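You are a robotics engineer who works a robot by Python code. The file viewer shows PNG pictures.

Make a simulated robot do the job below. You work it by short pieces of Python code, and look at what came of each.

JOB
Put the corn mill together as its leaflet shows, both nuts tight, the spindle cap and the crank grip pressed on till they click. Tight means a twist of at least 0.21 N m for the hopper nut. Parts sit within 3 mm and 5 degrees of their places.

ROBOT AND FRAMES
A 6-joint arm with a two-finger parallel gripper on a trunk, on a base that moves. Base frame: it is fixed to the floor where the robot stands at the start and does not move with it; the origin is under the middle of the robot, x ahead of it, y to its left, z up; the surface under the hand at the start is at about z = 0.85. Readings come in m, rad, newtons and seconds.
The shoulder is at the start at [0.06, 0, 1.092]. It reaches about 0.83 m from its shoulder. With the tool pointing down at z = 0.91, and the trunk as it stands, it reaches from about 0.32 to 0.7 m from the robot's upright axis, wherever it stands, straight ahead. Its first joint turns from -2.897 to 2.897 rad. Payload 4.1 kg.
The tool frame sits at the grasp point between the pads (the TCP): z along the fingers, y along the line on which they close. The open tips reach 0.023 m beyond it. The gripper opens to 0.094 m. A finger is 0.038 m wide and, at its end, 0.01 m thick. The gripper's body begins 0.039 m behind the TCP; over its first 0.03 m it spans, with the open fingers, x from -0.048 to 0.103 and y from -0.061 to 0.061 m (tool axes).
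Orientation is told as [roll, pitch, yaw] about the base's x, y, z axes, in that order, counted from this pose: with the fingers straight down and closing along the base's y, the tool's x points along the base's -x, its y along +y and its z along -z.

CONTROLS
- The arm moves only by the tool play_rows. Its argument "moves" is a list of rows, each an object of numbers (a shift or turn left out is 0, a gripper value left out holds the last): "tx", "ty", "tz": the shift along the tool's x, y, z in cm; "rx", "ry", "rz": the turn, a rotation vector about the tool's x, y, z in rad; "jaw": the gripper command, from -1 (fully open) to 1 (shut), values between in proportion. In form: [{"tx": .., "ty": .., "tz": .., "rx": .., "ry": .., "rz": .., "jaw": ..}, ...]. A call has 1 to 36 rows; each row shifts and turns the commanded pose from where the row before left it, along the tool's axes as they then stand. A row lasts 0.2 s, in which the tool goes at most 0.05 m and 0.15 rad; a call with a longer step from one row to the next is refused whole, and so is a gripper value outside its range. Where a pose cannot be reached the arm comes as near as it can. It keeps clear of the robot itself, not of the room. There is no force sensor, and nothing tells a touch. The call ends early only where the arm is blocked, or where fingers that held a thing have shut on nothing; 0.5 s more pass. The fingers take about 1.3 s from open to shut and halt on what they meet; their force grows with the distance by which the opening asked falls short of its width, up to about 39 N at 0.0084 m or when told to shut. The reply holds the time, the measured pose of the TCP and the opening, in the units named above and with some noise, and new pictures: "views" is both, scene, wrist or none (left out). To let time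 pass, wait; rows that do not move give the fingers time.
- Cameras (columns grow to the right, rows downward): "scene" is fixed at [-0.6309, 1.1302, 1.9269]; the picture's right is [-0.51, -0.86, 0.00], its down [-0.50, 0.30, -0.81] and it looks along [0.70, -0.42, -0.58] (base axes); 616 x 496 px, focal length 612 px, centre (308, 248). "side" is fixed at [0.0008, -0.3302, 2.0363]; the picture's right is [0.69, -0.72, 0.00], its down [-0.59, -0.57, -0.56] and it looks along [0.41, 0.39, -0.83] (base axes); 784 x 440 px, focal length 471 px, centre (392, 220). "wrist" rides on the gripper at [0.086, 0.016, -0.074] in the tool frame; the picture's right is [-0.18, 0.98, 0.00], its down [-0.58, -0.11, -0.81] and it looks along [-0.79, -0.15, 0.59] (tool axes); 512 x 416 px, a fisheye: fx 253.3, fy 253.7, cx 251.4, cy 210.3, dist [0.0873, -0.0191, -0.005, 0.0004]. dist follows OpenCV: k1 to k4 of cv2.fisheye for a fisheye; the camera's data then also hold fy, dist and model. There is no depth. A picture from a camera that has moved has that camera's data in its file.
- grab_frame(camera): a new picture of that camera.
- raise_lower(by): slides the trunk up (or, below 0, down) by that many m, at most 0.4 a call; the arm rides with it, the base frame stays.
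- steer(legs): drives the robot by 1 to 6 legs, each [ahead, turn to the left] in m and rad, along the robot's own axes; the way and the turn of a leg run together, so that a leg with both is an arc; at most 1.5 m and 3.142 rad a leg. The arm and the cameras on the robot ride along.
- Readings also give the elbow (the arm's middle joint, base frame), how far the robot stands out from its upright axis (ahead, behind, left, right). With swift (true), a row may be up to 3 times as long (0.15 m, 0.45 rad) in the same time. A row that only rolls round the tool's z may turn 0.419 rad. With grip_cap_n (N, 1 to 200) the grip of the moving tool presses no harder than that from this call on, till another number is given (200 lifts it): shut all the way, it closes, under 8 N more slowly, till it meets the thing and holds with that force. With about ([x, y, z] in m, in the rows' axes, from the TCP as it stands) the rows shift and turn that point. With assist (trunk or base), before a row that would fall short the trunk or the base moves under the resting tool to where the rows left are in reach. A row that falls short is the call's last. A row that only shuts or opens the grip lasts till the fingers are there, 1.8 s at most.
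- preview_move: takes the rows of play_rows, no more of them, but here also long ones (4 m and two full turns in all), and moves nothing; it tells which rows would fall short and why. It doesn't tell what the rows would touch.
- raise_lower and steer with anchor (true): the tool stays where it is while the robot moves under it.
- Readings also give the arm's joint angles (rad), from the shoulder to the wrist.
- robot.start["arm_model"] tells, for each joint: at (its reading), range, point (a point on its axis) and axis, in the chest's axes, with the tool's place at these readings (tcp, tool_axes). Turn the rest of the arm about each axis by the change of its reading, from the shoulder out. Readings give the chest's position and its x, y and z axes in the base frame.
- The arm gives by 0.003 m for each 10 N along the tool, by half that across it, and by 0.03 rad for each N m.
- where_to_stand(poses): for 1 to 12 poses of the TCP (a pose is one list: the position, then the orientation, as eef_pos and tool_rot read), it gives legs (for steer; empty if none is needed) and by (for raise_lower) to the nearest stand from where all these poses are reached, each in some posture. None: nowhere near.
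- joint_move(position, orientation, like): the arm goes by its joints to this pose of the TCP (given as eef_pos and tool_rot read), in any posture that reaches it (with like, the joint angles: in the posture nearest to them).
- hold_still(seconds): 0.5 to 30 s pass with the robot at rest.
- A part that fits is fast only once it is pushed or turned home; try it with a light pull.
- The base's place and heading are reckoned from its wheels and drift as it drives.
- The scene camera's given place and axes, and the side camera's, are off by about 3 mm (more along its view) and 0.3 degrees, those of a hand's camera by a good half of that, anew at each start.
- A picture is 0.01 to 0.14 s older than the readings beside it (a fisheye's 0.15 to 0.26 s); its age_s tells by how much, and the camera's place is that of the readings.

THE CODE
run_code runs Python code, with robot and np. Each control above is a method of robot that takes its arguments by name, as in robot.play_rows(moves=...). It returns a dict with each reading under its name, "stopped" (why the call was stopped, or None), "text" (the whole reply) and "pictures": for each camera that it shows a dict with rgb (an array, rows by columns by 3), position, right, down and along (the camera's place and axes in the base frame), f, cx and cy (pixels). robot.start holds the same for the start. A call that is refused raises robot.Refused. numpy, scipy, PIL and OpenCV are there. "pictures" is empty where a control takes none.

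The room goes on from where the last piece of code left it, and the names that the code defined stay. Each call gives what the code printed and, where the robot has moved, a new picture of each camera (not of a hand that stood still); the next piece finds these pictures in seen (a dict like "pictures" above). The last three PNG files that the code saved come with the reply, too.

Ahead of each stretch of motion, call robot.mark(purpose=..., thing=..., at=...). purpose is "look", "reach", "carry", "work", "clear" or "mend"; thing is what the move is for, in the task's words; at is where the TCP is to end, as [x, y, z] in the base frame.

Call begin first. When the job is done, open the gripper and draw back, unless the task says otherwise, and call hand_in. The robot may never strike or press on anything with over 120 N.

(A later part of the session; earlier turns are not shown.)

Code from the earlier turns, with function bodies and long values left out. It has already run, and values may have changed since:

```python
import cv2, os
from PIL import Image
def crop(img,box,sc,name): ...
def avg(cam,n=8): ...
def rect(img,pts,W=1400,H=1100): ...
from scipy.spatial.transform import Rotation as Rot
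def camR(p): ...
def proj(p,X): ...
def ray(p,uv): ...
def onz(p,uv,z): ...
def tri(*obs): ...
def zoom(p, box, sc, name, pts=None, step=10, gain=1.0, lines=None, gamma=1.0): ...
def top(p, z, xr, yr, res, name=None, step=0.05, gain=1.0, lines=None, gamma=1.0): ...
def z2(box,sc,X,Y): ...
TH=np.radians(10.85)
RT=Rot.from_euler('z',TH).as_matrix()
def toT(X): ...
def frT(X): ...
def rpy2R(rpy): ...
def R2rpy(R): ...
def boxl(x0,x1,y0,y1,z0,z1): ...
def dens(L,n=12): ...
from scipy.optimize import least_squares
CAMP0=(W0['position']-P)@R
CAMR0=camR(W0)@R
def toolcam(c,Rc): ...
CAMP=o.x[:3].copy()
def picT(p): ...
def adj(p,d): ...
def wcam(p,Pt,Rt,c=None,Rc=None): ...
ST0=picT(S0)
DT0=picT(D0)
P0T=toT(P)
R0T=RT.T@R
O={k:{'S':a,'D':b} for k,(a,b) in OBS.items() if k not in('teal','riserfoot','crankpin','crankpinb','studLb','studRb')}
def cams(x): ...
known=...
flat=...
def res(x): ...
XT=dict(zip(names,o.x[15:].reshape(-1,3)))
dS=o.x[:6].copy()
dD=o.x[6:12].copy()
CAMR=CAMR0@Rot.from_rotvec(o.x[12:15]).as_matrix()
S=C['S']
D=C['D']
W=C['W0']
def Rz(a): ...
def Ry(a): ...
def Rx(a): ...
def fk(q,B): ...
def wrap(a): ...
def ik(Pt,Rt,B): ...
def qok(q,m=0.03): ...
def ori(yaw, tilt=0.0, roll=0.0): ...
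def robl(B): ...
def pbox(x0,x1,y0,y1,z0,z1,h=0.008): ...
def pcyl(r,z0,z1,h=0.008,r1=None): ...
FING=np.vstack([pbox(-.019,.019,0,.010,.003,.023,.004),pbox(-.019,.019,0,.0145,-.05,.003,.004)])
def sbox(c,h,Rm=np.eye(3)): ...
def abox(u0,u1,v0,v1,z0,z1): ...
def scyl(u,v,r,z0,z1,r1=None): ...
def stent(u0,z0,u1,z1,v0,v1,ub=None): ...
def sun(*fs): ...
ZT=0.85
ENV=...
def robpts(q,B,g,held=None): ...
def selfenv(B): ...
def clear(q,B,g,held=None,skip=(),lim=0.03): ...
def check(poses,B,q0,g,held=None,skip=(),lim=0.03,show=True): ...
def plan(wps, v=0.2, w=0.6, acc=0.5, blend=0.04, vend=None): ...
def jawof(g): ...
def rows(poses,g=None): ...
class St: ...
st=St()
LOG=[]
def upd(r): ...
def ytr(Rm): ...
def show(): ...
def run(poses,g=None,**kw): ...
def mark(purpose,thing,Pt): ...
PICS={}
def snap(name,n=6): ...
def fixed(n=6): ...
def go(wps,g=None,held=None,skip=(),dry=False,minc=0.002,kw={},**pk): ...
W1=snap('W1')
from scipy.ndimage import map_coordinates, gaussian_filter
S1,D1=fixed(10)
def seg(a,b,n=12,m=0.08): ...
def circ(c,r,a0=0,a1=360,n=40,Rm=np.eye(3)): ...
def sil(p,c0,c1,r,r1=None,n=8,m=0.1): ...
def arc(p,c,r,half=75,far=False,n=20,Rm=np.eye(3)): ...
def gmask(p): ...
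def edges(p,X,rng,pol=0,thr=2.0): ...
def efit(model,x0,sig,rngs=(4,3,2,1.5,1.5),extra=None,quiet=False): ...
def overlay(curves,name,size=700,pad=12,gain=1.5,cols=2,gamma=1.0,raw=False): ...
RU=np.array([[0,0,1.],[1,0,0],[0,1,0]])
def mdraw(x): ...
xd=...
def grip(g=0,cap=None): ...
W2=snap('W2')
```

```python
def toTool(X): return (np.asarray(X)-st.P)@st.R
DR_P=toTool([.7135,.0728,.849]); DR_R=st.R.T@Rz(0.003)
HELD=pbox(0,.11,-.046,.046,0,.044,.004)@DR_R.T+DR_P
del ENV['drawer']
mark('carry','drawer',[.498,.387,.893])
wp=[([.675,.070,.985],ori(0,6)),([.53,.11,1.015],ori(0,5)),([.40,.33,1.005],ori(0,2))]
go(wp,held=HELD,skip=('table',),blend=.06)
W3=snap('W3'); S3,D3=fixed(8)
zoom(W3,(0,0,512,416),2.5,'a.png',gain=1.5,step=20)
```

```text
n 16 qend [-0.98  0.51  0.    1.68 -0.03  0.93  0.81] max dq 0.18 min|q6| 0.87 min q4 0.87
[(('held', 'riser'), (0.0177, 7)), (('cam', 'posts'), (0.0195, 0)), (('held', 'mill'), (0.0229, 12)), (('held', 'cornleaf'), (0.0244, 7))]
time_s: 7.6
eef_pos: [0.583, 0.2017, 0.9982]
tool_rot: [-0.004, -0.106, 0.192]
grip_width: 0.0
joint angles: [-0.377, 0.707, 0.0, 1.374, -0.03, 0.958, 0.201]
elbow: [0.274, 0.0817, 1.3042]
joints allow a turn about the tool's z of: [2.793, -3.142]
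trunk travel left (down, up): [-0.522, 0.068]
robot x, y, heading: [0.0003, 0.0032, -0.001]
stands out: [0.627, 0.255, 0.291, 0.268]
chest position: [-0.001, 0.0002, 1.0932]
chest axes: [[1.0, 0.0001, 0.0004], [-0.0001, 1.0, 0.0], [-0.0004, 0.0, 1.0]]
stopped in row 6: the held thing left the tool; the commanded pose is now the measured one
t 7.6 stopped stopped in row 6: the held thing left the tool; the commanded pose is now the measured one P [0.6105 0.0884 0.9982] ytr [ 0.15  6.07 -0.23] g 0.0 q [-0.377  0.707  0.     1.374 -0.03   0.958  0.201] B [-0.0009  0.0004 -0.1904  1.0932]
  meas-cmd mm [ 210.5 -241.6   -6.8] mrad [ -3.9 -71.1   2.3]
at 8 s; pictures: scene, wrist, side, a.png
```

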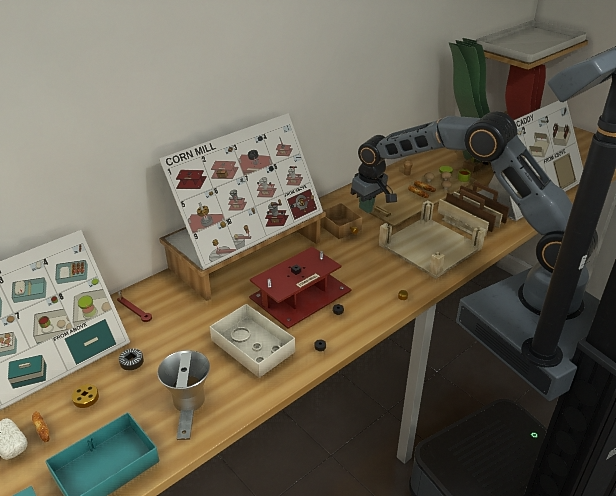

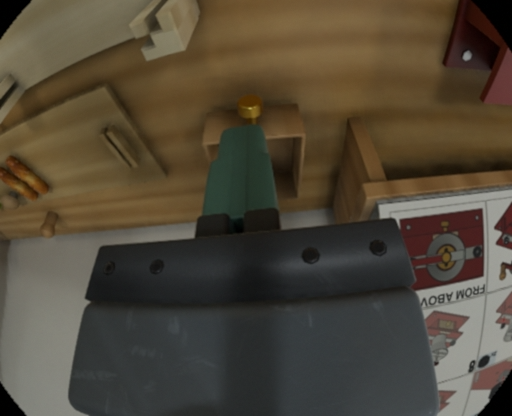

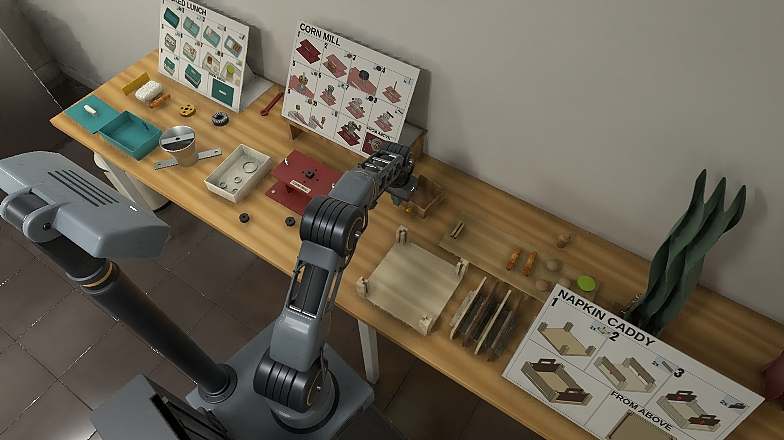

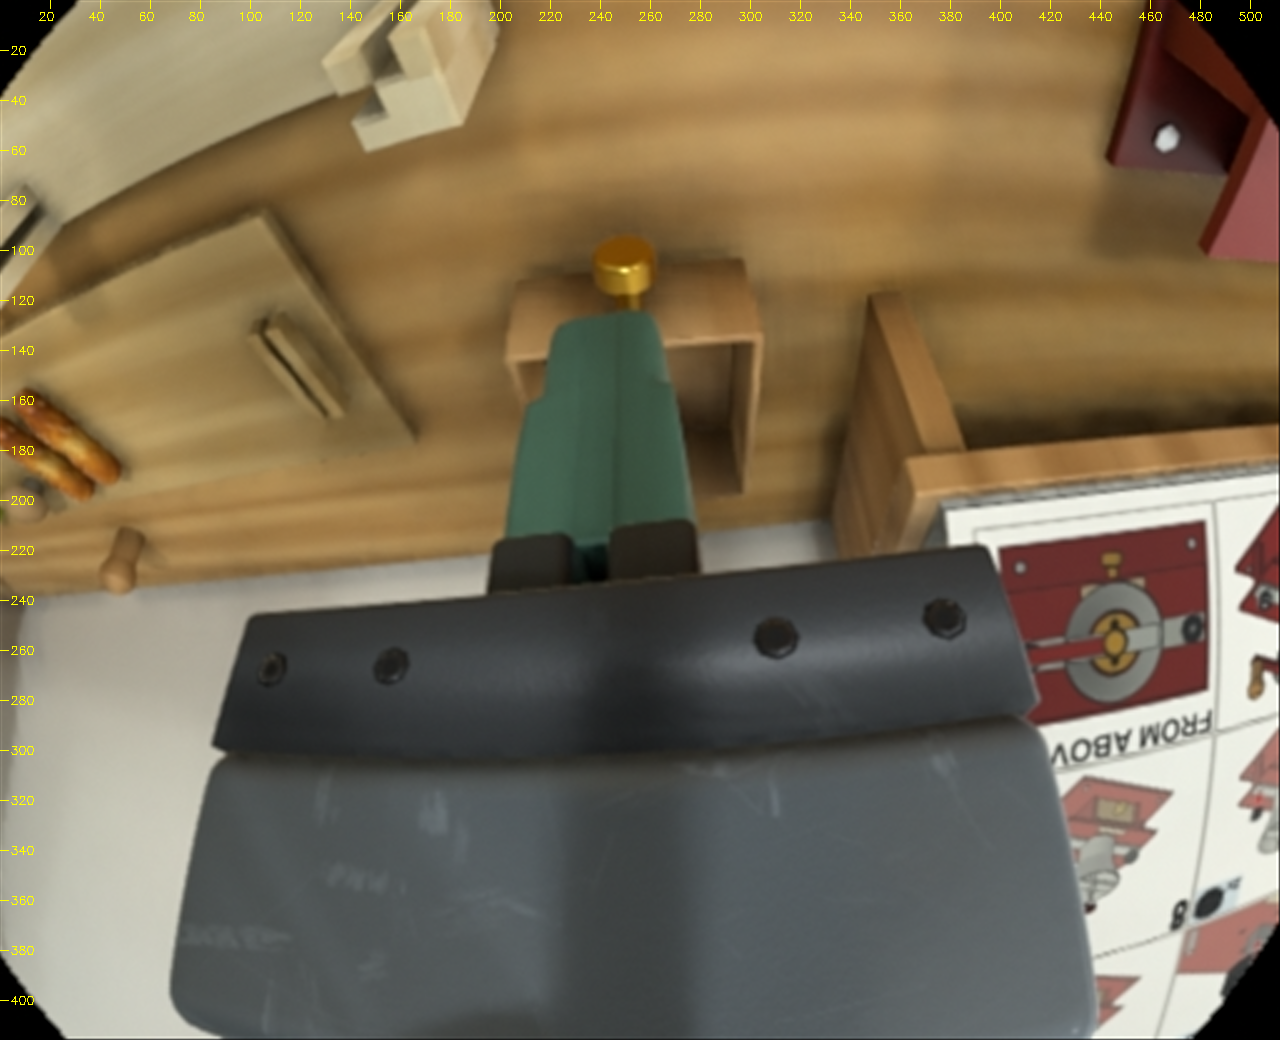

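```python
st.cP,st.cR=st.P.copy(),st.R.copy()
def run(poses,g=None,**kw):
    rw=rows(poses,g)
    for i in range(0,len(rw),36):
        r=robot.play_rows(moves=rw[i:i+36],**kw); upd(r); st.cP,st.cR=poses[min(i+36,len(rw))]
        if r['stopped']: print(r['text']); st.cP,st.cR=st.P.copy(),st.R.copy(); break
    show(); return r
def mdraw3(y):
    x=xd.copy(); x[[0,1,3]]=y
    u,v,z,yaw,w,d,h,kr,k0,k1,kz,t=x; T=lambda X:np.asarray(X,float)@Rz(yaw).T+[u,v,z]; w=w/2; c=[]
    for p in (W3,S3):
        c+=[(p,seg(T((t,-w,h)),T((t,w,h)))),(p,seg(T((0,-w,0)),T((0,-w*.4,0)),5)),(p,seg(T((0,w*.4,0)),T((0,w,0)),5))]
    p=W3
    c+=[(p,seg(T((0,-w,0)),T((0,-w,h)))),(p,seg(T((0,w,0)),T((0,w,h)))),(p,seg(T((0,w-t,h)),T((d,w-t,h)))),(S3,seg(T((0,-w+t,h)),T((d,-w+t,h)))),(S3,seg(T((0,w,0)),T((d*.5,w,0)))),(D3,seg(T((0,-w,h)),T((d,-w,h)))),(D3,seg(T((0,-w,0)),T((d,-w,0))))]
    c+=[(p,T(circ((-k0,0,kz),kr,185,355,20,RU))),(p,T(circ((-k1,0,kz),kr,10,60,8,RU))),(p,T(circ((-k1,0,kz),kr,110,170,8,RU)))]
    return c
a=onz(W3,(206.5,112),.849);b=onz(W3,(297.5,103),.849); print(a,b)
y3=efit(mdraw3,[(a+b)[0]/2,(a+b)[1]/2,-np.arctan2(b[0]-a[0],b[1]-a[1])],[.004,.004,.05])
overlay(mdraw3(y3),'a.png',size=520,cols=3)
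def planeview(p,o,ex,ey,wd,ht,res,gain=1.2):
    a,b=np.meshgrid(np.arange(0,wd,res),np.arange(0,ht,res)); X=np.array(o)+a.reshape(-1,1)*ex+b.reshape(-1,1)*ey
    uv=proj(p,X).reshape(a.shape+(2,)).astype(np.float32); return np.clip(cv2.remap(p['fl'].astype(np.float32),uv[...,0],uv[...,1],cv2.INTER_CUBIC)*gain,0,255).astype(np.uint8)
def leaf(p,name):
    ey=XT['cornBR']-XT['cornTR']; ey/=np.linalg.norm(ey); Image.fromarray(planeview(p,XT['cornTL'],np.array([0,-1.,0]),ey,.42,.305,.0003)).save(name)
leaf(W3,'b.png')
zoom(S3,(435,25,525,185),7,'c.png',gain=2.0)
```

```text
[0.6745 0.0335 0.849 ] [0.6811 0.1269 0.849 ]
fit [0.67744, 0.08001, -0.07234] 
  sd [0.00013, 0.00012, 0.00385] n 127 med px 0.34
at 8 s; pictures: a.png, b.png, c.png
```

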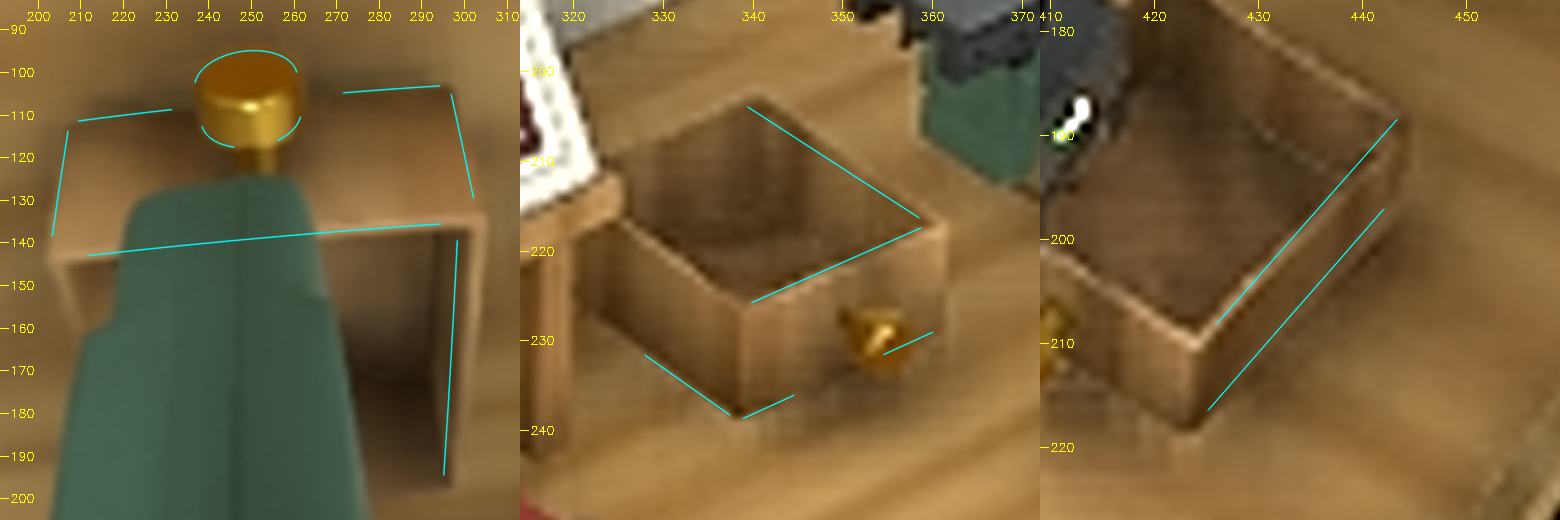

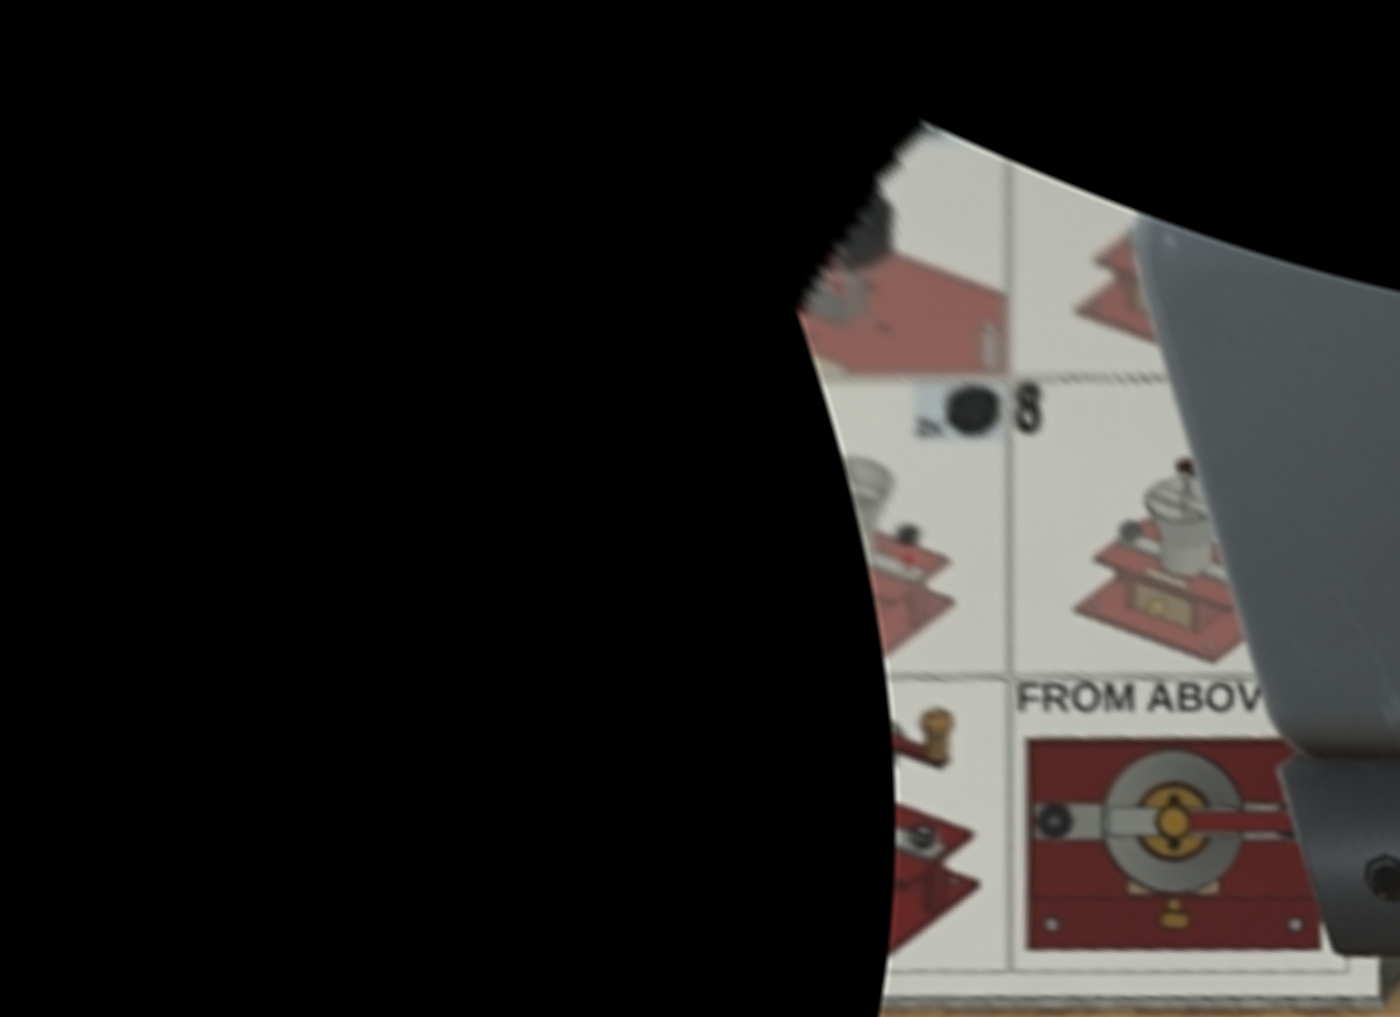

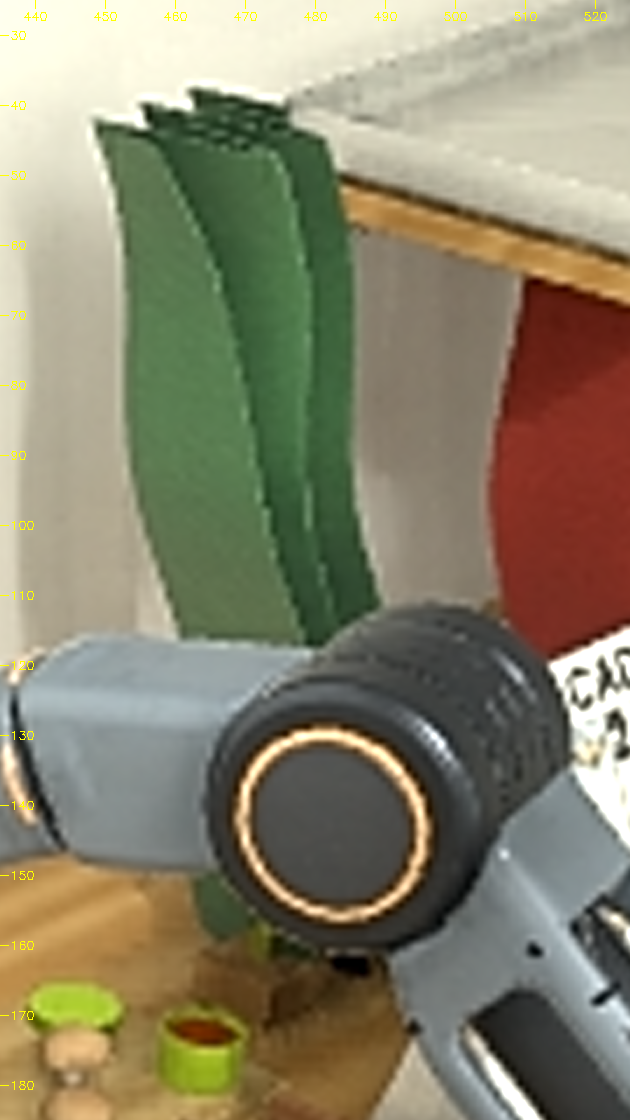

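```python
CAMP=np.array([.0853,.0172,-.075])
ENV['drawer']=sbox([.732,.076,.872],[.056,.048,.022],Rz(-.072))
mark('mend','drawer',[.679,.08,.903])
go([([.679,.080,.965],ori(85.9,0))],g=0.06)
W4=snap('W4'); S4,D4=fixed(8)
zoom(W4,(0,0,512,416),2.5,'a.png',gain=1.5,step=20)
```

```text
n 16 qend [-0.34  1.1   0.    0.76 -0.    1.28 -1.35] max dq 0.13 min|q6| 0.96 min q4 0.76
[]
t 11.2 stopped None P [0.6787 0.0814 0.9623] ytr [86.21 -0.17 -0.06] g 0.0599 q [-0.339  1.091  0.     0.775 -0.002  1.276 -1.354] B [-0.0005  0.0005 -0.1904  1.0932]
  meas-cmd mm [-0.3  1.4 -2.7] mrad [-3.1 -0.8  5.4]
at 11 s; pictures: scene, wrist, side, a.png
```

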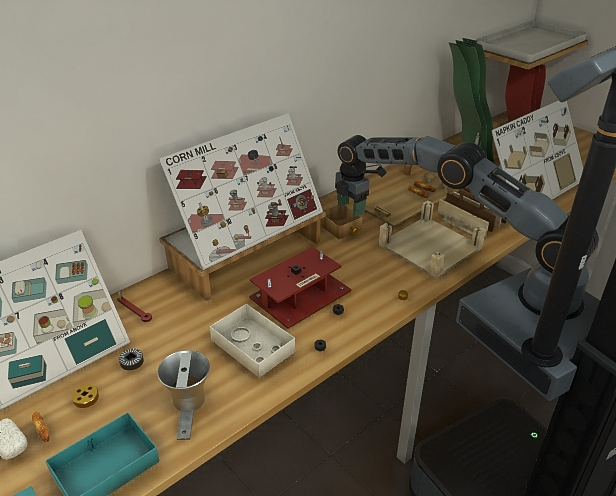

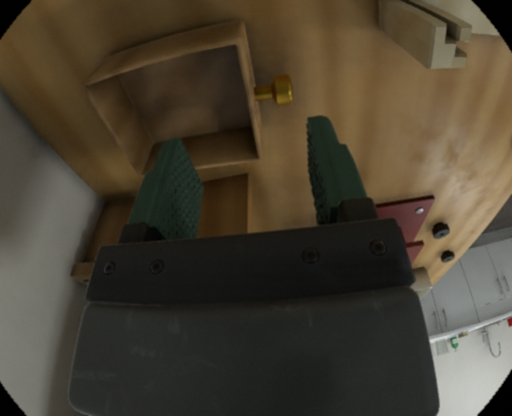

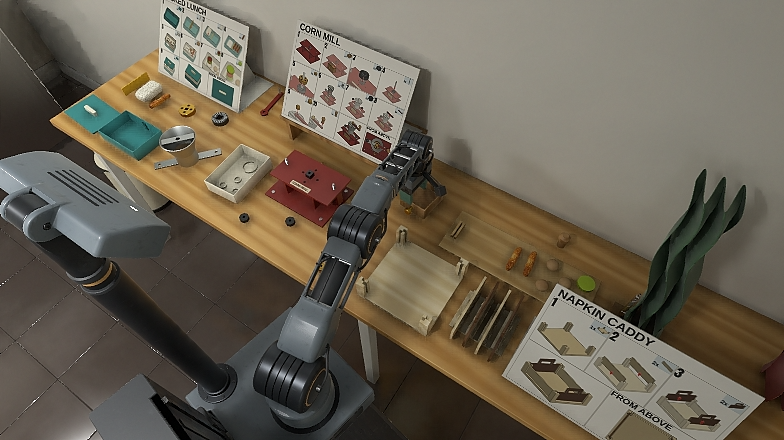

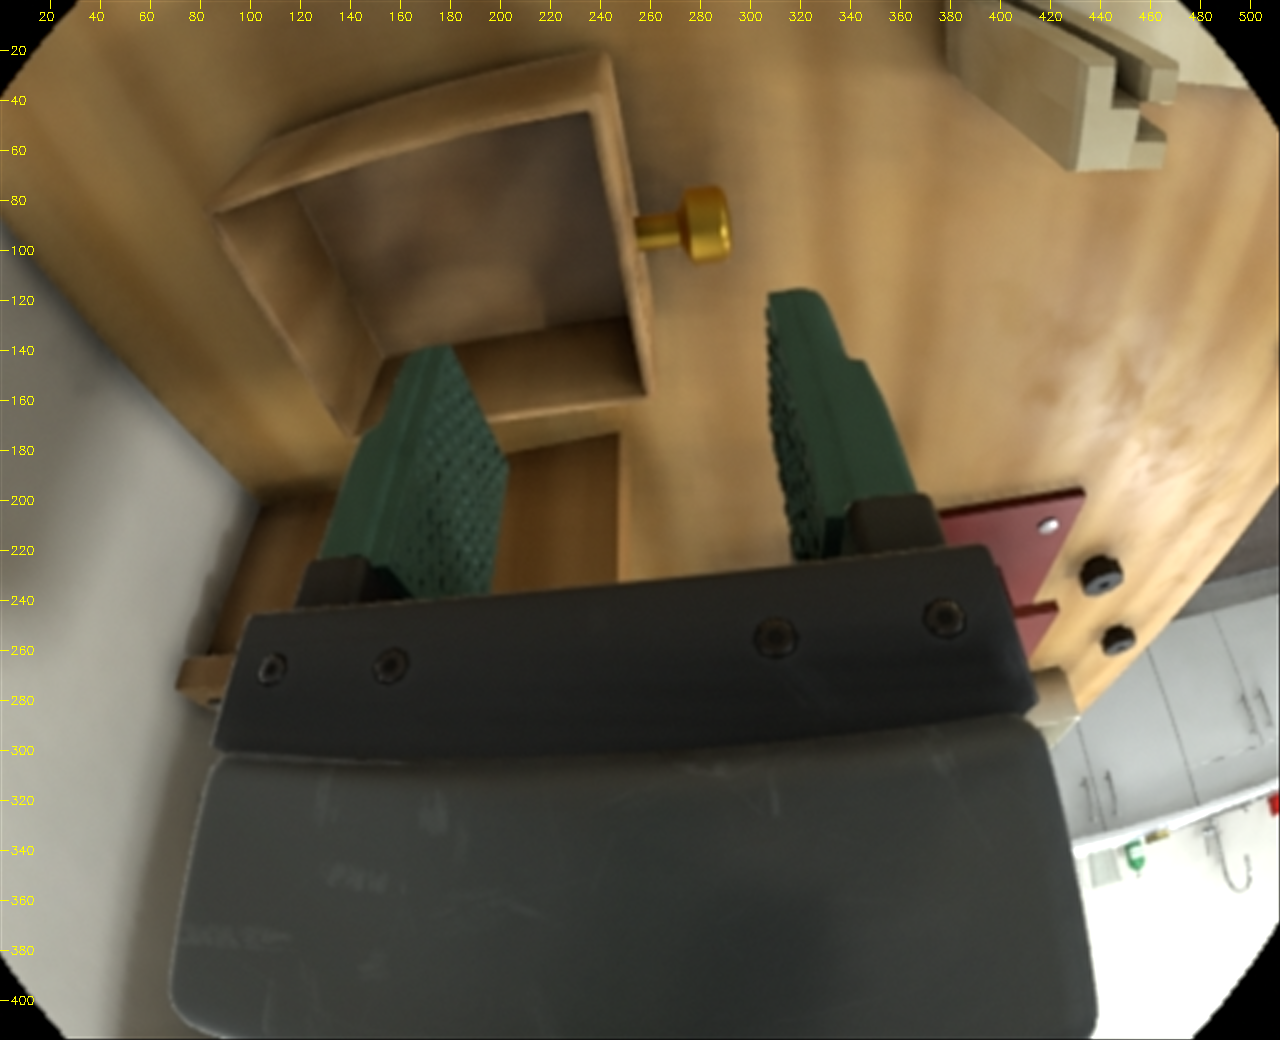

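```python
W.update(g=.0938); PICS['W0']=W
def cells(items,name,h=10,size=260,cols=6,gain=1.7):
    ims=[]
    for lab,p,uv in items:
        x0,y0=int(round(uv[0]))-h,int(round(uv[1]))-h
        im=zoom(p,(x0,y0,x0+2*h,y0+2*h),size/(2*h),None,gain=gain,step=5); im=cv2.resize(im,(size,size)); cv2.putText(im,lab,(40,size-8),0,.5,(0,255,0),1); im[-1]=255; im[:,-1]=255; cv2.circle(im,(int((uv[0]-x0)*size/2/h),int((uv[1]-y0)*size/2/h)),2,(0,255,255),-1); ims.append(im)
    while len(ims)%cols: ims.append(ims[0]*0)
    Image.fromarray(np.vstack([np.hstack(ims[i:i+cols]) for i in range(0,len(ims),cols)])).save(name)
new={'postBL':{'W3':(184.5,50),'W4':(429.5,68.5)},'postBL2':{'W0':(395,89.5),'W3':(146.5,61),'W4':(435,26)},'postBL3':{'W3':(177.5,12),'W4':(465.5,67.3)},
'riserF':{'W0':(440.5,112.5),'W1':(383.5,85),'W2':(427,141.5),'W3':(347.5,118),'W4':(247.5,173.3)},
'b_fr':{'W4':(433.8,197.8)},'sFR':{'W4':(419,210)},'nut1':{'W4':(441.3,233.8)},'nut2':{'W4':(447.5,258.5)},'sBR':{'W3':(466.7,55.3)},'b_br':{'W3':(445,66)},'top_br':{'W3':(483,102.3)},
'boardFL':{'W1':(69,47),'W3':(105,86.5)},'grip':{'W1':(28,235.5),'W3':(47.5,232.5)},'cornBR':{'W1':(444.3,194.7),'W3':(377.5,204)},
'd3FL':{'W3':(305.3,133),'W4':(259.3,160)},'d3FR':{'W3':(201.7,143.3),'W4':(244,38.5)},'d3FRb':{'W3':(206.5,112),'W4':(243.5,20.3)},'d3BL':{'W3':(298.3,198),'W4':(139,176)},'picBR':{'W1':(470,215),'W3':(399.2,219.2)},'picS':{'W1':(479.8,226.2),'W3':(408,227)}}
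cells([(k+' '+c,PICS[c],uv) for k in new for c,uv in new[k].items()],'a.png')
```

```text
at 11 s; pictures: a.png
```

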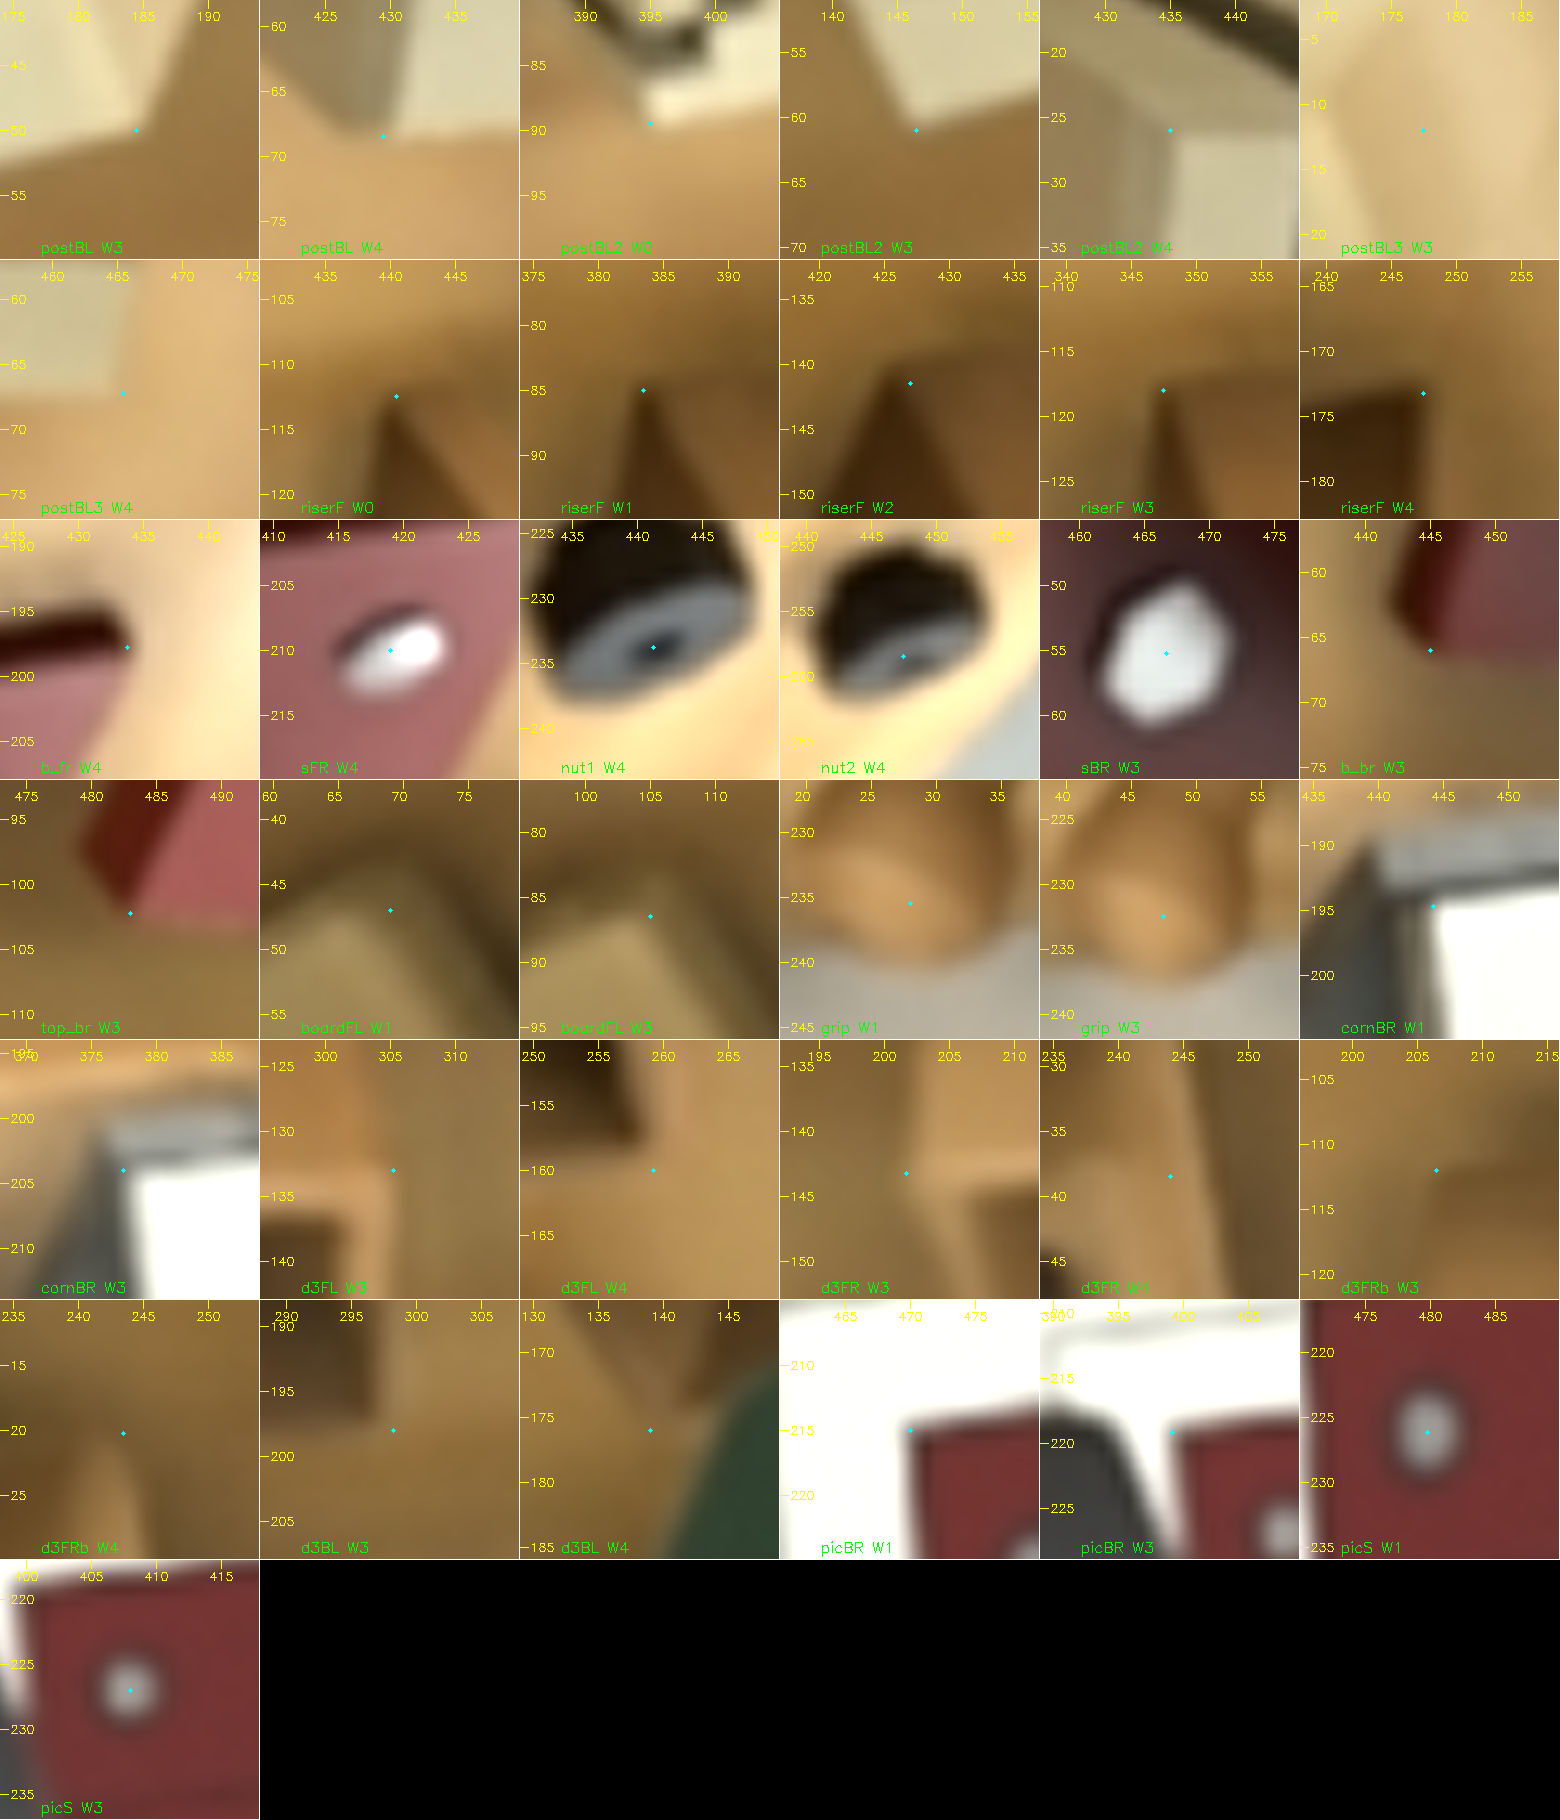

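```python
del new['postBL3']
new['postBL']={'W3':(184.8,50.3),'W4':(430,68.9)};new['postBL2']['W4']=(435.3,26.4);new['postBL2']['W3']=(146.3,61.2)
new['riserF']={'W0':(440.3,112.3),'W1':(383.3,84.5),'W2':(425.7,140.3),'W3':(347.5,117.7),'W4':(248,172.5)}
new['b_br']={'W3':(445.2,66.3)};new['top_br']={'W3':(483,102.5)};new['b_fr']={'W4':(433.9,198.3)};new['nut1']={'W4':(441.5,233.9)};new['nut2']={'W4':(447.9,258.7)}
new['d3FL']={'W3':(305.2,133.2),'W4':(260.8,160.2)};new['d3FR']={'W3':(201.6,142.7),'W4':(246.3,36)};new['d3BL']={'W3':(298.3,198.6),'W4':(138.5,175.6)}
for k in new: O.setdefault(k,{}).update(new[k])
O['top_fr'].pop('W0',None); O['panelF'].pop('D',None)
FOBS=[(-.0469,(148.5,144)),(.0469,(343.5,112.7)),(-.0345,(168.7,140.3)),(.0345,(320.3,115)),(-.01015,(216.8,129.8)),(.01015,(264.5,122.3)),(-.03,(179.8,137.8)),(.03,(307.3,117.2))]
def BA(verbose=True):
    global dS,dD,CAMP,CAMR,XT,S,D
    names=[k for k in O if len(O[k])>1]; wn=sorted({c for k in names for c in O[k]}-{'S','D'}); nw=len(wn)
    stands=sorted({PICS[c].get('stand',0) for c in wn}-{0}); n0=20+6*nw+3*len(stands)
    def cams(x):
        C={'S':adj(ST0,x[:6]),'D':adj(DT0,x[6:12])}; Rc=CAMR0@Rot.from_rotvec(x[12:15]).as_matrix()
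        for i,c in enumerate(wn):
            p=PICS[c]; d=x[20+6*i:26+6*i]; Pt=p['P']+d[:3]; Rt=Rot.from_rotvec(d[3:]).as_matrix()@p['R']
            if p.get('stand',0):
                j=20+6*nw+3*stands.index(p['stand']); b=p['B'][:3]*[1,1,0]; Pt=Rz(x[j+2])@(Pt-b)+b+[x[j],x[j+1],0]; Rt=Rz(x[j+2])@Rt
            C[c]=wcam(p,Pt,Rt,x[15:18],Rc)
        return C,Rc
    x0=np.zeros(n0); x0[:6]=dS;x0[6:12]=dD;x0[15:18]=CAMP;x0[18:20]=.0185,.0228
    C,_=cams(x0); X0=np.array([tri(*[(C[c],uv) for c,uv in O[k].items()])[0] for k in names])
    idx={c:[i for i,k in enumerate(names) if c in O[k]] for c in C}; UV={c:np.array([O[names[i]][c] for i in idx[c]]) for c in C}
    def res(x):
        C,Rc=cams(x); X=x[n0:].reshape(-1,3); e=[(proj(C[c],X[idx[c]])-UV[c]).ravel()/0.35 for c in C]
        for c,t,uv in known: e.append((proj(C[c],P0T+R0T@np.array(t))[0]-uv)/0.7)
        for g in flat:
            z=X[[names.index(k) for k in g],2]; e.append((z-z.mean())/0.0007)
        e.append((proj(toolcam(x[15:18],Rc),[(x[18],y+np.sign(y)*.0003,x[19]) for y,_ in FOBS])-[a for _,a in FOBS]).ravel()/0.7)
        e.append(x[:15]/np.r_[[.003]*3,[.004]*3,[.003]*3,[.004]*3,[.003]*3]); e.append((x[15:20]-[.086,.016,-.074,.0185,.0228])/[.002,.002,.002,.0007,.0005])
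        e.append(x[20:20+6*nw]/np.tile([.0002]*3+[.0008]*3,nw)); e.append(x[20+6*nw:n0]/0.03)
        return np.concatenate(e)
    o=least_squares(res,np.r_[x0,X0.ravel()],loss='soft_l1',x_scale=0.002,max_nfev=40)
    C,Rc=cams(o.x); XT=dict(zip(names,o.x[n0:].reshape(-1,3))); dS=o.x[:6].copy();dD=o.x[6:12].copy();CAMP=o.x[15:18].copy();CAMR=Rc;S=C['S'];D=C['D']
    sd=np.sqrt(np.diag(np.linalg.inv(o.jac.T@o.jac)))
    print('cost',o.cost,o.x[:12],'\nmount',o.x[12:20],'sd',sd[12:20]); print('stands',o.x[20+6*nw:n0].reshape(-1,3))
    for i,c in enumerate(wn): print(c,o.x[20+6*i:26+6*i]); PICS[c].update({k:C[c][k] for k in('position','right','down','along')})
    if verbose:
        for k in names:
            if any(c[0]=='W' for c in O[k]): print(k,XT[k],{c:np.round(proj(C[c],XT[k])[0]-uv,1).tolist() for c,uv in O[k].items()})
flat+=[['riserF','d3FRb','dFLb'],['postBL','postBL2'],['d3FL','d3FR','d3BL'],['b_fr','b_br','b_fl']]
BA()
for r in LOG:
    c=toT(r['chest position']); f=fk(r['joint angles'],[c[0],c[1],-TH,c[2]]); print(np.round((f['P']-toT(r['eef_pos']))*1000,1),np.round(Rot.from_matrix(f['R']@(RT.T@rpy2R(r['tool_rot'])).T).as_rotvec()*1000,1))
```

```text
cost 112.68191153857569 [-0.0045  0.      0.0024  0.0001 -0.003   0.0004  0.0002 -0.0014 -0.0017  0.002   0.0003  0.0003] 
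mount [ 0.0014  0.0059 -0.0009  0.0863  0.0172 -0.074   0.0202  0.0226] sd [0.0014 0.0016 0.0017 0.0005 0.0003 0.0007 0.0006 0.0005]
stands []
W0 [-0.      0.0001  0.      0.0004 -0.      0.0026]
W1 [-0.0003 -0.     -0.      0.0002  0.0004 -0.0003]
W2 [-0.0001  0.0001 -0.      0.0001  0.      0.0002]
W3 [ 0.0023 -0.0002 -0.0008 -0.0012 -0.0003 -0.0004]
W4 [ 0.0001  0.      0.0012  0.0004  0.     -0.0003]
top_br [0.6361 0.2764 0.9157] {'S': [-0.0, 0.1], 'D': [-0.2, -0.2], 'W0': [0.1, 0.4], 'W3': [-0.1, -0.2]}
sFR [0.4968 0.292  0.8576] {'S': [0.1, 0.3], 'D': [0.6, 0.1], 'W4': [-0.0, 0.2]}
b_fr [0.4778 0.274  0.8541] {'S': [-0.3, -0.0], 'D': [-0.0, -0.5], 'W4': [0.2, -0.2]}
nut1 [0.4373 0.3623 0.8657] {'S': [0.3, 0.1], 'D': [0.1, 0.1], 'W4': [-0.2, 0.2]}
nut2 [0.3712 0.4865 0.8657] {'S': [0.5, 0.2], 'D': [0.1, 0.2], 'W4': [-0.3, 0.5]}
sBR [0.6246 0.2926 0.8589] {'D': [0.2, -0.1], 'W0': [-0.0, -0.3], 'W3': [0.0, 0.1]}
b_br [0.6414 0.2748 0.8541] {'D': [-0.3, -0.1], 'W0': [0.4, -0.0], 'W3': [-0.2, -0.0]}
postBL [0.5763 0.0583 0.9182] {'S': [0.2, -0.1], 'W0': [-0.1, -0.2], 'W3': [-0.2, 0.0], 'W4': [-0.1, 0.2]}
postBR [ 0.576  -0.1613  0.9185] {'S': [0.1, 0.5], 'W0': [0.0, 0.1]}
boardFL [ 0.6125 -0.0496  0.8545] {'S': [-0.4, 0.6], 'W0': [-0.2, -0.4], 'W1': [-0.6, -0.1], 'W3': [1.3, 0.4]}
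panelB [ 0.5674 -0.2181  0.9053] {'S': [-0.0, -0.2], 'D': [0.3, 0.0], 'W0': [0.1, -0.2]}
panelF [ 0.3842 -0.216   0.906 ] {'S': [-0.1, -0.0], 'W0': [-0.0, -0.0]}
grip [ 0.8139 -0.3472  0.8915] {'S': [-0.2, 0.3], 'D': [0.2, 0.0], 'W0': [0.3, 0.2], 'W1': [-0.1, -0.6], 'W3': [-0.2, 0.4]}
glid [ 0.7219 -0.4548  0.8668] {'S': [0.2, 0.0], 'D': [0.1, 0.0], 'W0': [0.2, 0.0]}
dFL [0.7111 0.1181 0.8933] {'S': [0.2, 0.1], 'D': [0.0, -0.6], 'W0': [-0.1, -0.1]}
dFR [0.709  0.0258 0.8938] {'S': [0.0, 0.1], 'W0': [0.0, 0.1]}
knob [0.6903 0.072  0.8745] {'S': [-0.0, -0.0], 'W0': [-0.0, -0.0]}
dFLb [0.7098 0.1181 0.8512] {'S': [0.1, -0.2], 'W0': [0.1, -0.0]}
napBL [ 0.3724 -0.3706  0.852 ] {'S': [0.7, 0.2], 'D': [0.2, -0.3], 'W0': [0.1, -0.0]}
napTR [ 0.508  -0.7939  1.1135] {'D': [-0.1, 0.2], 'W0': [0.1, 0.3]}
cornBR [0.6979 0.1769 0.9638] {'S': [-0.4, -1.0], 'D': [-0.7, 0.3], 'W0': [0.5, 0.5], 'W1': [0.0, -0.3], 'W3': [-0.3, 0.2]}
postBL2 [0.5764 0.0347 0.9184] {'W0': [-0.0, -0.0], 'W3': [2.0, 0.1], 'W4': [0.2, -0.3]}
riserF [0.7064 0.1788 0.851 ] {'W0': [-0.9, -0.0], 'W1': [0.1, 0.0], 'W2': [0.3, -0.1], 'W3': [-0.7, 0.8], 'W4': [0.0, -0.0]}
d3FL [0.6819 0.1273 0.8929] {'W3': [0.0, 0.2], 'W4': [0.1, -0.0]}
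d3FR [0.6685 0.0349 0.896 ] {'W3': [-0.2, -3.0], 'W4': [-0.2, 0.1]}
d3FRb [0.6712 0.0352 0.8528] {'W3': [0.6, -0.1], 'W4': [-0.1, -0.3]}
d3BL [0.7868 0.117  0.8938] {'W3': [-0.6, -1.1], 'W4': [-0.1, 1.7]}
picBR [0.7074 0.1961 0.9746] {'W1': [-0.0, 0.2], 'W3': [0.0, -0.3]}
picS [0.7117 0.2039 0.981 ] {'W1': [-0.0, 0.0], 'W3': [0.0, -0.0]}
[-0.   0.7  1.1] [-1.4 -1.3  1. ]
[-0.6  0.3  1.4] [ 1.6 -0.1  0.4]
[-1.8 -0.1  0.5] [-1.2  1.8 -0.5]
[-1.1 -0.2  1.9] [-0.6 -2.1 -0.4]
[-1.4  1.  -0.1] [-1.3  0.4  0.1]
[-0.8  0.9  2.5] [ 1.1  0.9 -0.4]
at 11 s; pictures: none, as the robot has not moved
```

```python
def picpose(p):
    Ro=Rz(st.yaw)@RT.T; Rt=Ro@camR(p).T@CAMR0; return Ro@p['position']+st.off-Rt@CAMP0,Rt
p=robot.grab_frame(camera='wrist')['pictures']['wrist']; a,b=picpose(p); print(a,ytr(b),st.P,ytr(st.R))
PICS['W3']['stand']=99
BA()
```

```text
[0.6762 0.083  0.9638] [86.05 -0.01  0.01] [0.6787 0.0814 0.9623] [86.21 -0.17 -0.06]
cost 97.89802113186474 [-0.003  -0.0005  0.0023 -0.0002 -0.0029  0.0013 -0.0001 -0.0009 -0.0022  0.0021  0.0005  0.0016] 
mount [ 0.0015  0.0058 -0.001   0.0864  0.0171 -0.074   0.0203  0.0226] sd [0.0014 0.0015 0.0015 0.0005 0.0003 0.0007 0.0006 0.0005]
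stands [[ 0.0031  0.0007 -0.0021]]
W0 [ 0.      0.0001  0.      0.0002 -0.0002  0.0011]
W1 [-0.0001 -0.0002 -0.      0.0002  0.0004 -0.0004]
W2 [-0.      0.      0.      0.      0.      0.0001]
W3 [ 0.      0.     -0.0014 -0.0007 -0.0001 -0.    ]
W4 [ 0.0002  0.0001  0.0009  0.0005 -0.     -0.0003]
top_br [0.6369 0.2754 0.9158] {'S': [-0.1, 0.1], 'D': [-0.1, -0.2], 'W0': [-0.1, 0.5], 'W3': [-0.0, -0.2]}
sFR [0.4973 0.2913 0.8578] {'S': [0.1, 0.3], 'D': [0.6, 0.1], 'W4': [-0.0, 0.2]}
b_fr [0.4783 0.2734 0.8542] {'S': [-0.3, -0.0], 'D': [-0.0, -0.5], 'W4': [0.2, -0.2]}
nut1 [0.4379 0.3616 0.8659] {'S': [0.3, 0.1], 'D': [0.1, 0.1], 'W4': [-0.2, 0.2]}
nut2 [0.3719 0.4858 0.8658] {'S': [0.5, 0.2], 'D': [0.1, 0.2], 'W4': [-0.4, 0.6]}
sBR [0.6259 0.2924 0.8583] {'D': [0.2, -0.2], 'W0': [-0.1, -0.2], 'W3': [0.1, 0.0]}
b_br [0.6422 0.2739 0.8542] {'D': [-0.2, -0.2], 'W0': [0.2, 0.1], 'W3': [-0.2, -0.1]}
postBL [0.5768 0.0581 0.9184] {'S': [0.1, -0.1], 'W0': [-0.0, -0.1], 'W3': [-0.4, -0.1], 'W4': [-0.2, 0.3]}
postBR [ 0.5759 -0.1616  0.9186] {'S': [0.1, 0.5], 'W0': [0.0, 0.1]}
boardFL [ 0.6126 -0.0499  0.8544] {'S': [-0.4, 0.7], 'W0': [-0.1, -0.5], 'W1': [-0.6, -0.0], 'W3': [0.9, 0.3]}
panelB [ 0.5673 -0.2185  0.9053] {'S': [-0.0, -0.2], 'D': [0.3, 0.0], 'W0': [0.1, -0.2]}
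panelF [ 0.384  -0.216   0.9061] {'S': [-0.1, -0.0], 'W0': [-0.0, -0.0]}
grip [ 0.8141 -0.3481  0.8909] {'S': [-0.3, 0.3], 'D': [0.2, 0.0], 'W0': [0.3, 0.2], 'W1': [-0.1, -0.8], 'W3': [-0.2, 0.5]}
glid [ 0.7216 -0.4554  0.8667] {'S': [0.2, 0.0], 'D': [0.1, 0.0], 'W0': [0.2, 0.0]}
dFL [0.7113 0.1174 0.8935] {'S': [0.2, 0.1], 'D': [-0.0, -0.6], 'W0': [-0.1, -0.1]}
dFR [0.7091 0.0251 0.894 ] {'S': [0.0, 0.1], 'W0': [0.0, 0.1]}
knob [0.6905 0.0714 0.8747] {'S': [-0.0, -0.0], 'W0': [-0.0, -0.0]}
dFLb [0.71   0.1174 0.8514] {'S': [0.1, -0.2], 'W0': [0.1, -0.0]}
napBL [ 0.3721 -0.3707  0.852 ] {'S': [0.7, 0.3], 'D': [0.1, -0.3], 'W0': [0.1, -0.0]}
napTR [ 0.5071 -0.794   1.1136] {'D': [-0.1, 0.2], 'W0': [0.1, 0.3]}
cornBR [0.6971 0.1758 0.9644] {'S': [-0.0, -1.0], 'D': [-0.8, 0.5], 'W0': [0.6, 0.3], 'W1': [-0.2, -0.2], 'W3': [0.1, 0.2]}
postBL2 [0.5768 0.0344 0.9186] {'W0': [0.1, 0.1], 'W3': [1.7, 0.0], 'W4': [0.2, -0.3]}
riserF [0.7064 0.1786 0.851 ] {'W0': [-0.8, -0.2], 'W1': [0.1, -0.0], 'W2': [0.1, -0.0], 'W3': [-0.2, 0.5], 'W4': [0.1, 0.0]}
d3FL [0.6819 0.1267 0.8933] {'W3': [0.0, 0.2], 'W4': [0.1, -0.0]}
d3FR [0.6686 0.0347 0.8962] {'W3': [-0.2, -2.9], 'W4': [-0.2, 0.1]}
d3FRb [0.6713 0.035  0.8531] {'W3': [0.6, -0.2], 'W4': [-0.1, -0.2]}
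d3BL [0.7863 0.1163 0.8942] {'W3': [-0.6, -1.1], 'W4': [-0.1, 1.5]}
picBR [0.705  0.1938 0.9757] {'W1': [-0.0, 0.2], 'W3': [0.0, -0.3]}
picS [0.7092 0.2014 0.9819] {'W1': [-0.0, 0.1], 'W3': [0.0, -0.1]}
at 11 s; pictures: none, as the robot has not moved
```

```python
CAMN=np.array([.086,.016,-.074])
def picpose(p):
    Ro=Rz(st.yaw)@RT.T; Rt=Ro@camR(p).T@CAMR0; return Ro@p['position']+st.off-Rt@CAMN,Rt
st.stand=0
def snap(name,n=6):
    a=avg('wrist',n); pP,pR=picpose(a); w=wcam(a,st.P.copy(),st.R.copy())
    w.update(cP=st.cP.copy(),cR=st.cR.copy(),g=st.g,q=st.q.copy(),B=st.B.copy(),off=st.off.copy(),yaw=st.yaw,pP=pP,pR=pR,rP=st.P.copy(),rR=st.R.copy(),stand=st.stand); PICS[name]=w
    print('  pic-meas mm',np.round((pP-st.P)*1000,1),'mrad',np.round(Rot.from_matrix(pR@st.R.T).as_rotvec()*1000,1)); return w
W4b=snap('W4b')
def refix(p,base,d): q=adj(base,d); q.update(fl=p['fl'],rgb=p['rgb']); return q
S3=refix(S3,ST0,dS);D3=refix(D3,DT0,dD)
def mdraw4(x):
    u,v,z,yaw,w,d,h,t,kr,k0,k1,kz,sr=x; T=lambda X:np.asarray(X,float)@Rz(yaw).T+[u,v,z]; w=w/2; p=W4
    c=[(p,seg(T(a),T(b))) for a,b in [((t,-w,h),(t,w,h)),((0,-w,h),(0,-.01,h)),((0,-w+t,h),(d,-w+t,h)),((0,w-t,h),(d,w-t,h)),((0,-w,0),(d,-w,0)),((d,-w,h),(d,w,h)),((d,-w,0),(d,-w,h))]]
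    c+=[(p,l) for l in sil(p,T((-k0,0,kz)),T((-k1,0,kz)),kr,n=5,m=.25)+sil(p,T((-.002,0,kz)),T((-k1,0,kz)),sr,n=5,m=.25)]+[(p,T(circ((-k0,0,kz),kr*.85,70,170,10,RU)))]
    p=S3;c+=[(p,seg(T(a),T(b))) for a,b in [((t,-w,h),(t,w,h)),((0,-w+t,h),(d,-w+t,h)),((0,w,0),(d*.6,w,0)),((0,w,h),(d*.6,w,h)),((0,w,0),(0,w,h)),((d-t,-w,h),(d-t,w*.5,h))]]
    p=D3;c+=[(p,seg(T(a),T(b))) for a,b in [((0,-w,h),(d,-w,h)),((0,-w,0),(0,-w,h)),((0,-w,0),(d,-w,0))]]
    p=W3;c+=[(p,seg(T(a),T(b))) for a,b in [((t,-w,h),(t,w,h)),((0,w-t,h),(d,w-t,h)),((0,-w,0),(0,-w,h)),((0,w,0),(0,w,h))]]
    return c
x4=efit(mdraw4,[.6765,.081,.851,-.09,.093,.108,.043,.003,.011,.026,.014,.023,.004],[.003,.003,.0007,.03,.002,.004,.002,.001,.001,.002,.002,.002,.001],rngs=(4,3,2,1.5,1.5))
overlay(mdraw4(x4),'a.png')
```

```text
pic-meas mm [-1.3 -0.9  1.4] mrad [ 2.9  0.9 -2.7]
fit [0.67548, 0.08056, 0.85055, -0.08805, 0.09244, 0.10485, 0.0448, 0.00338, 0.00957, 0.02487, 0.01401, 0.02294, 0.00424] 
  sd [0.00011, 0.00012, 0.00044, 0.00173, 0.00024, 0.00028, 0.00048, 0.00011, 0.00016, 0.00022, 0.002, 0.00055, 0.00017] n 245 med px 0.37
at 11 s; pictures: a.png
```

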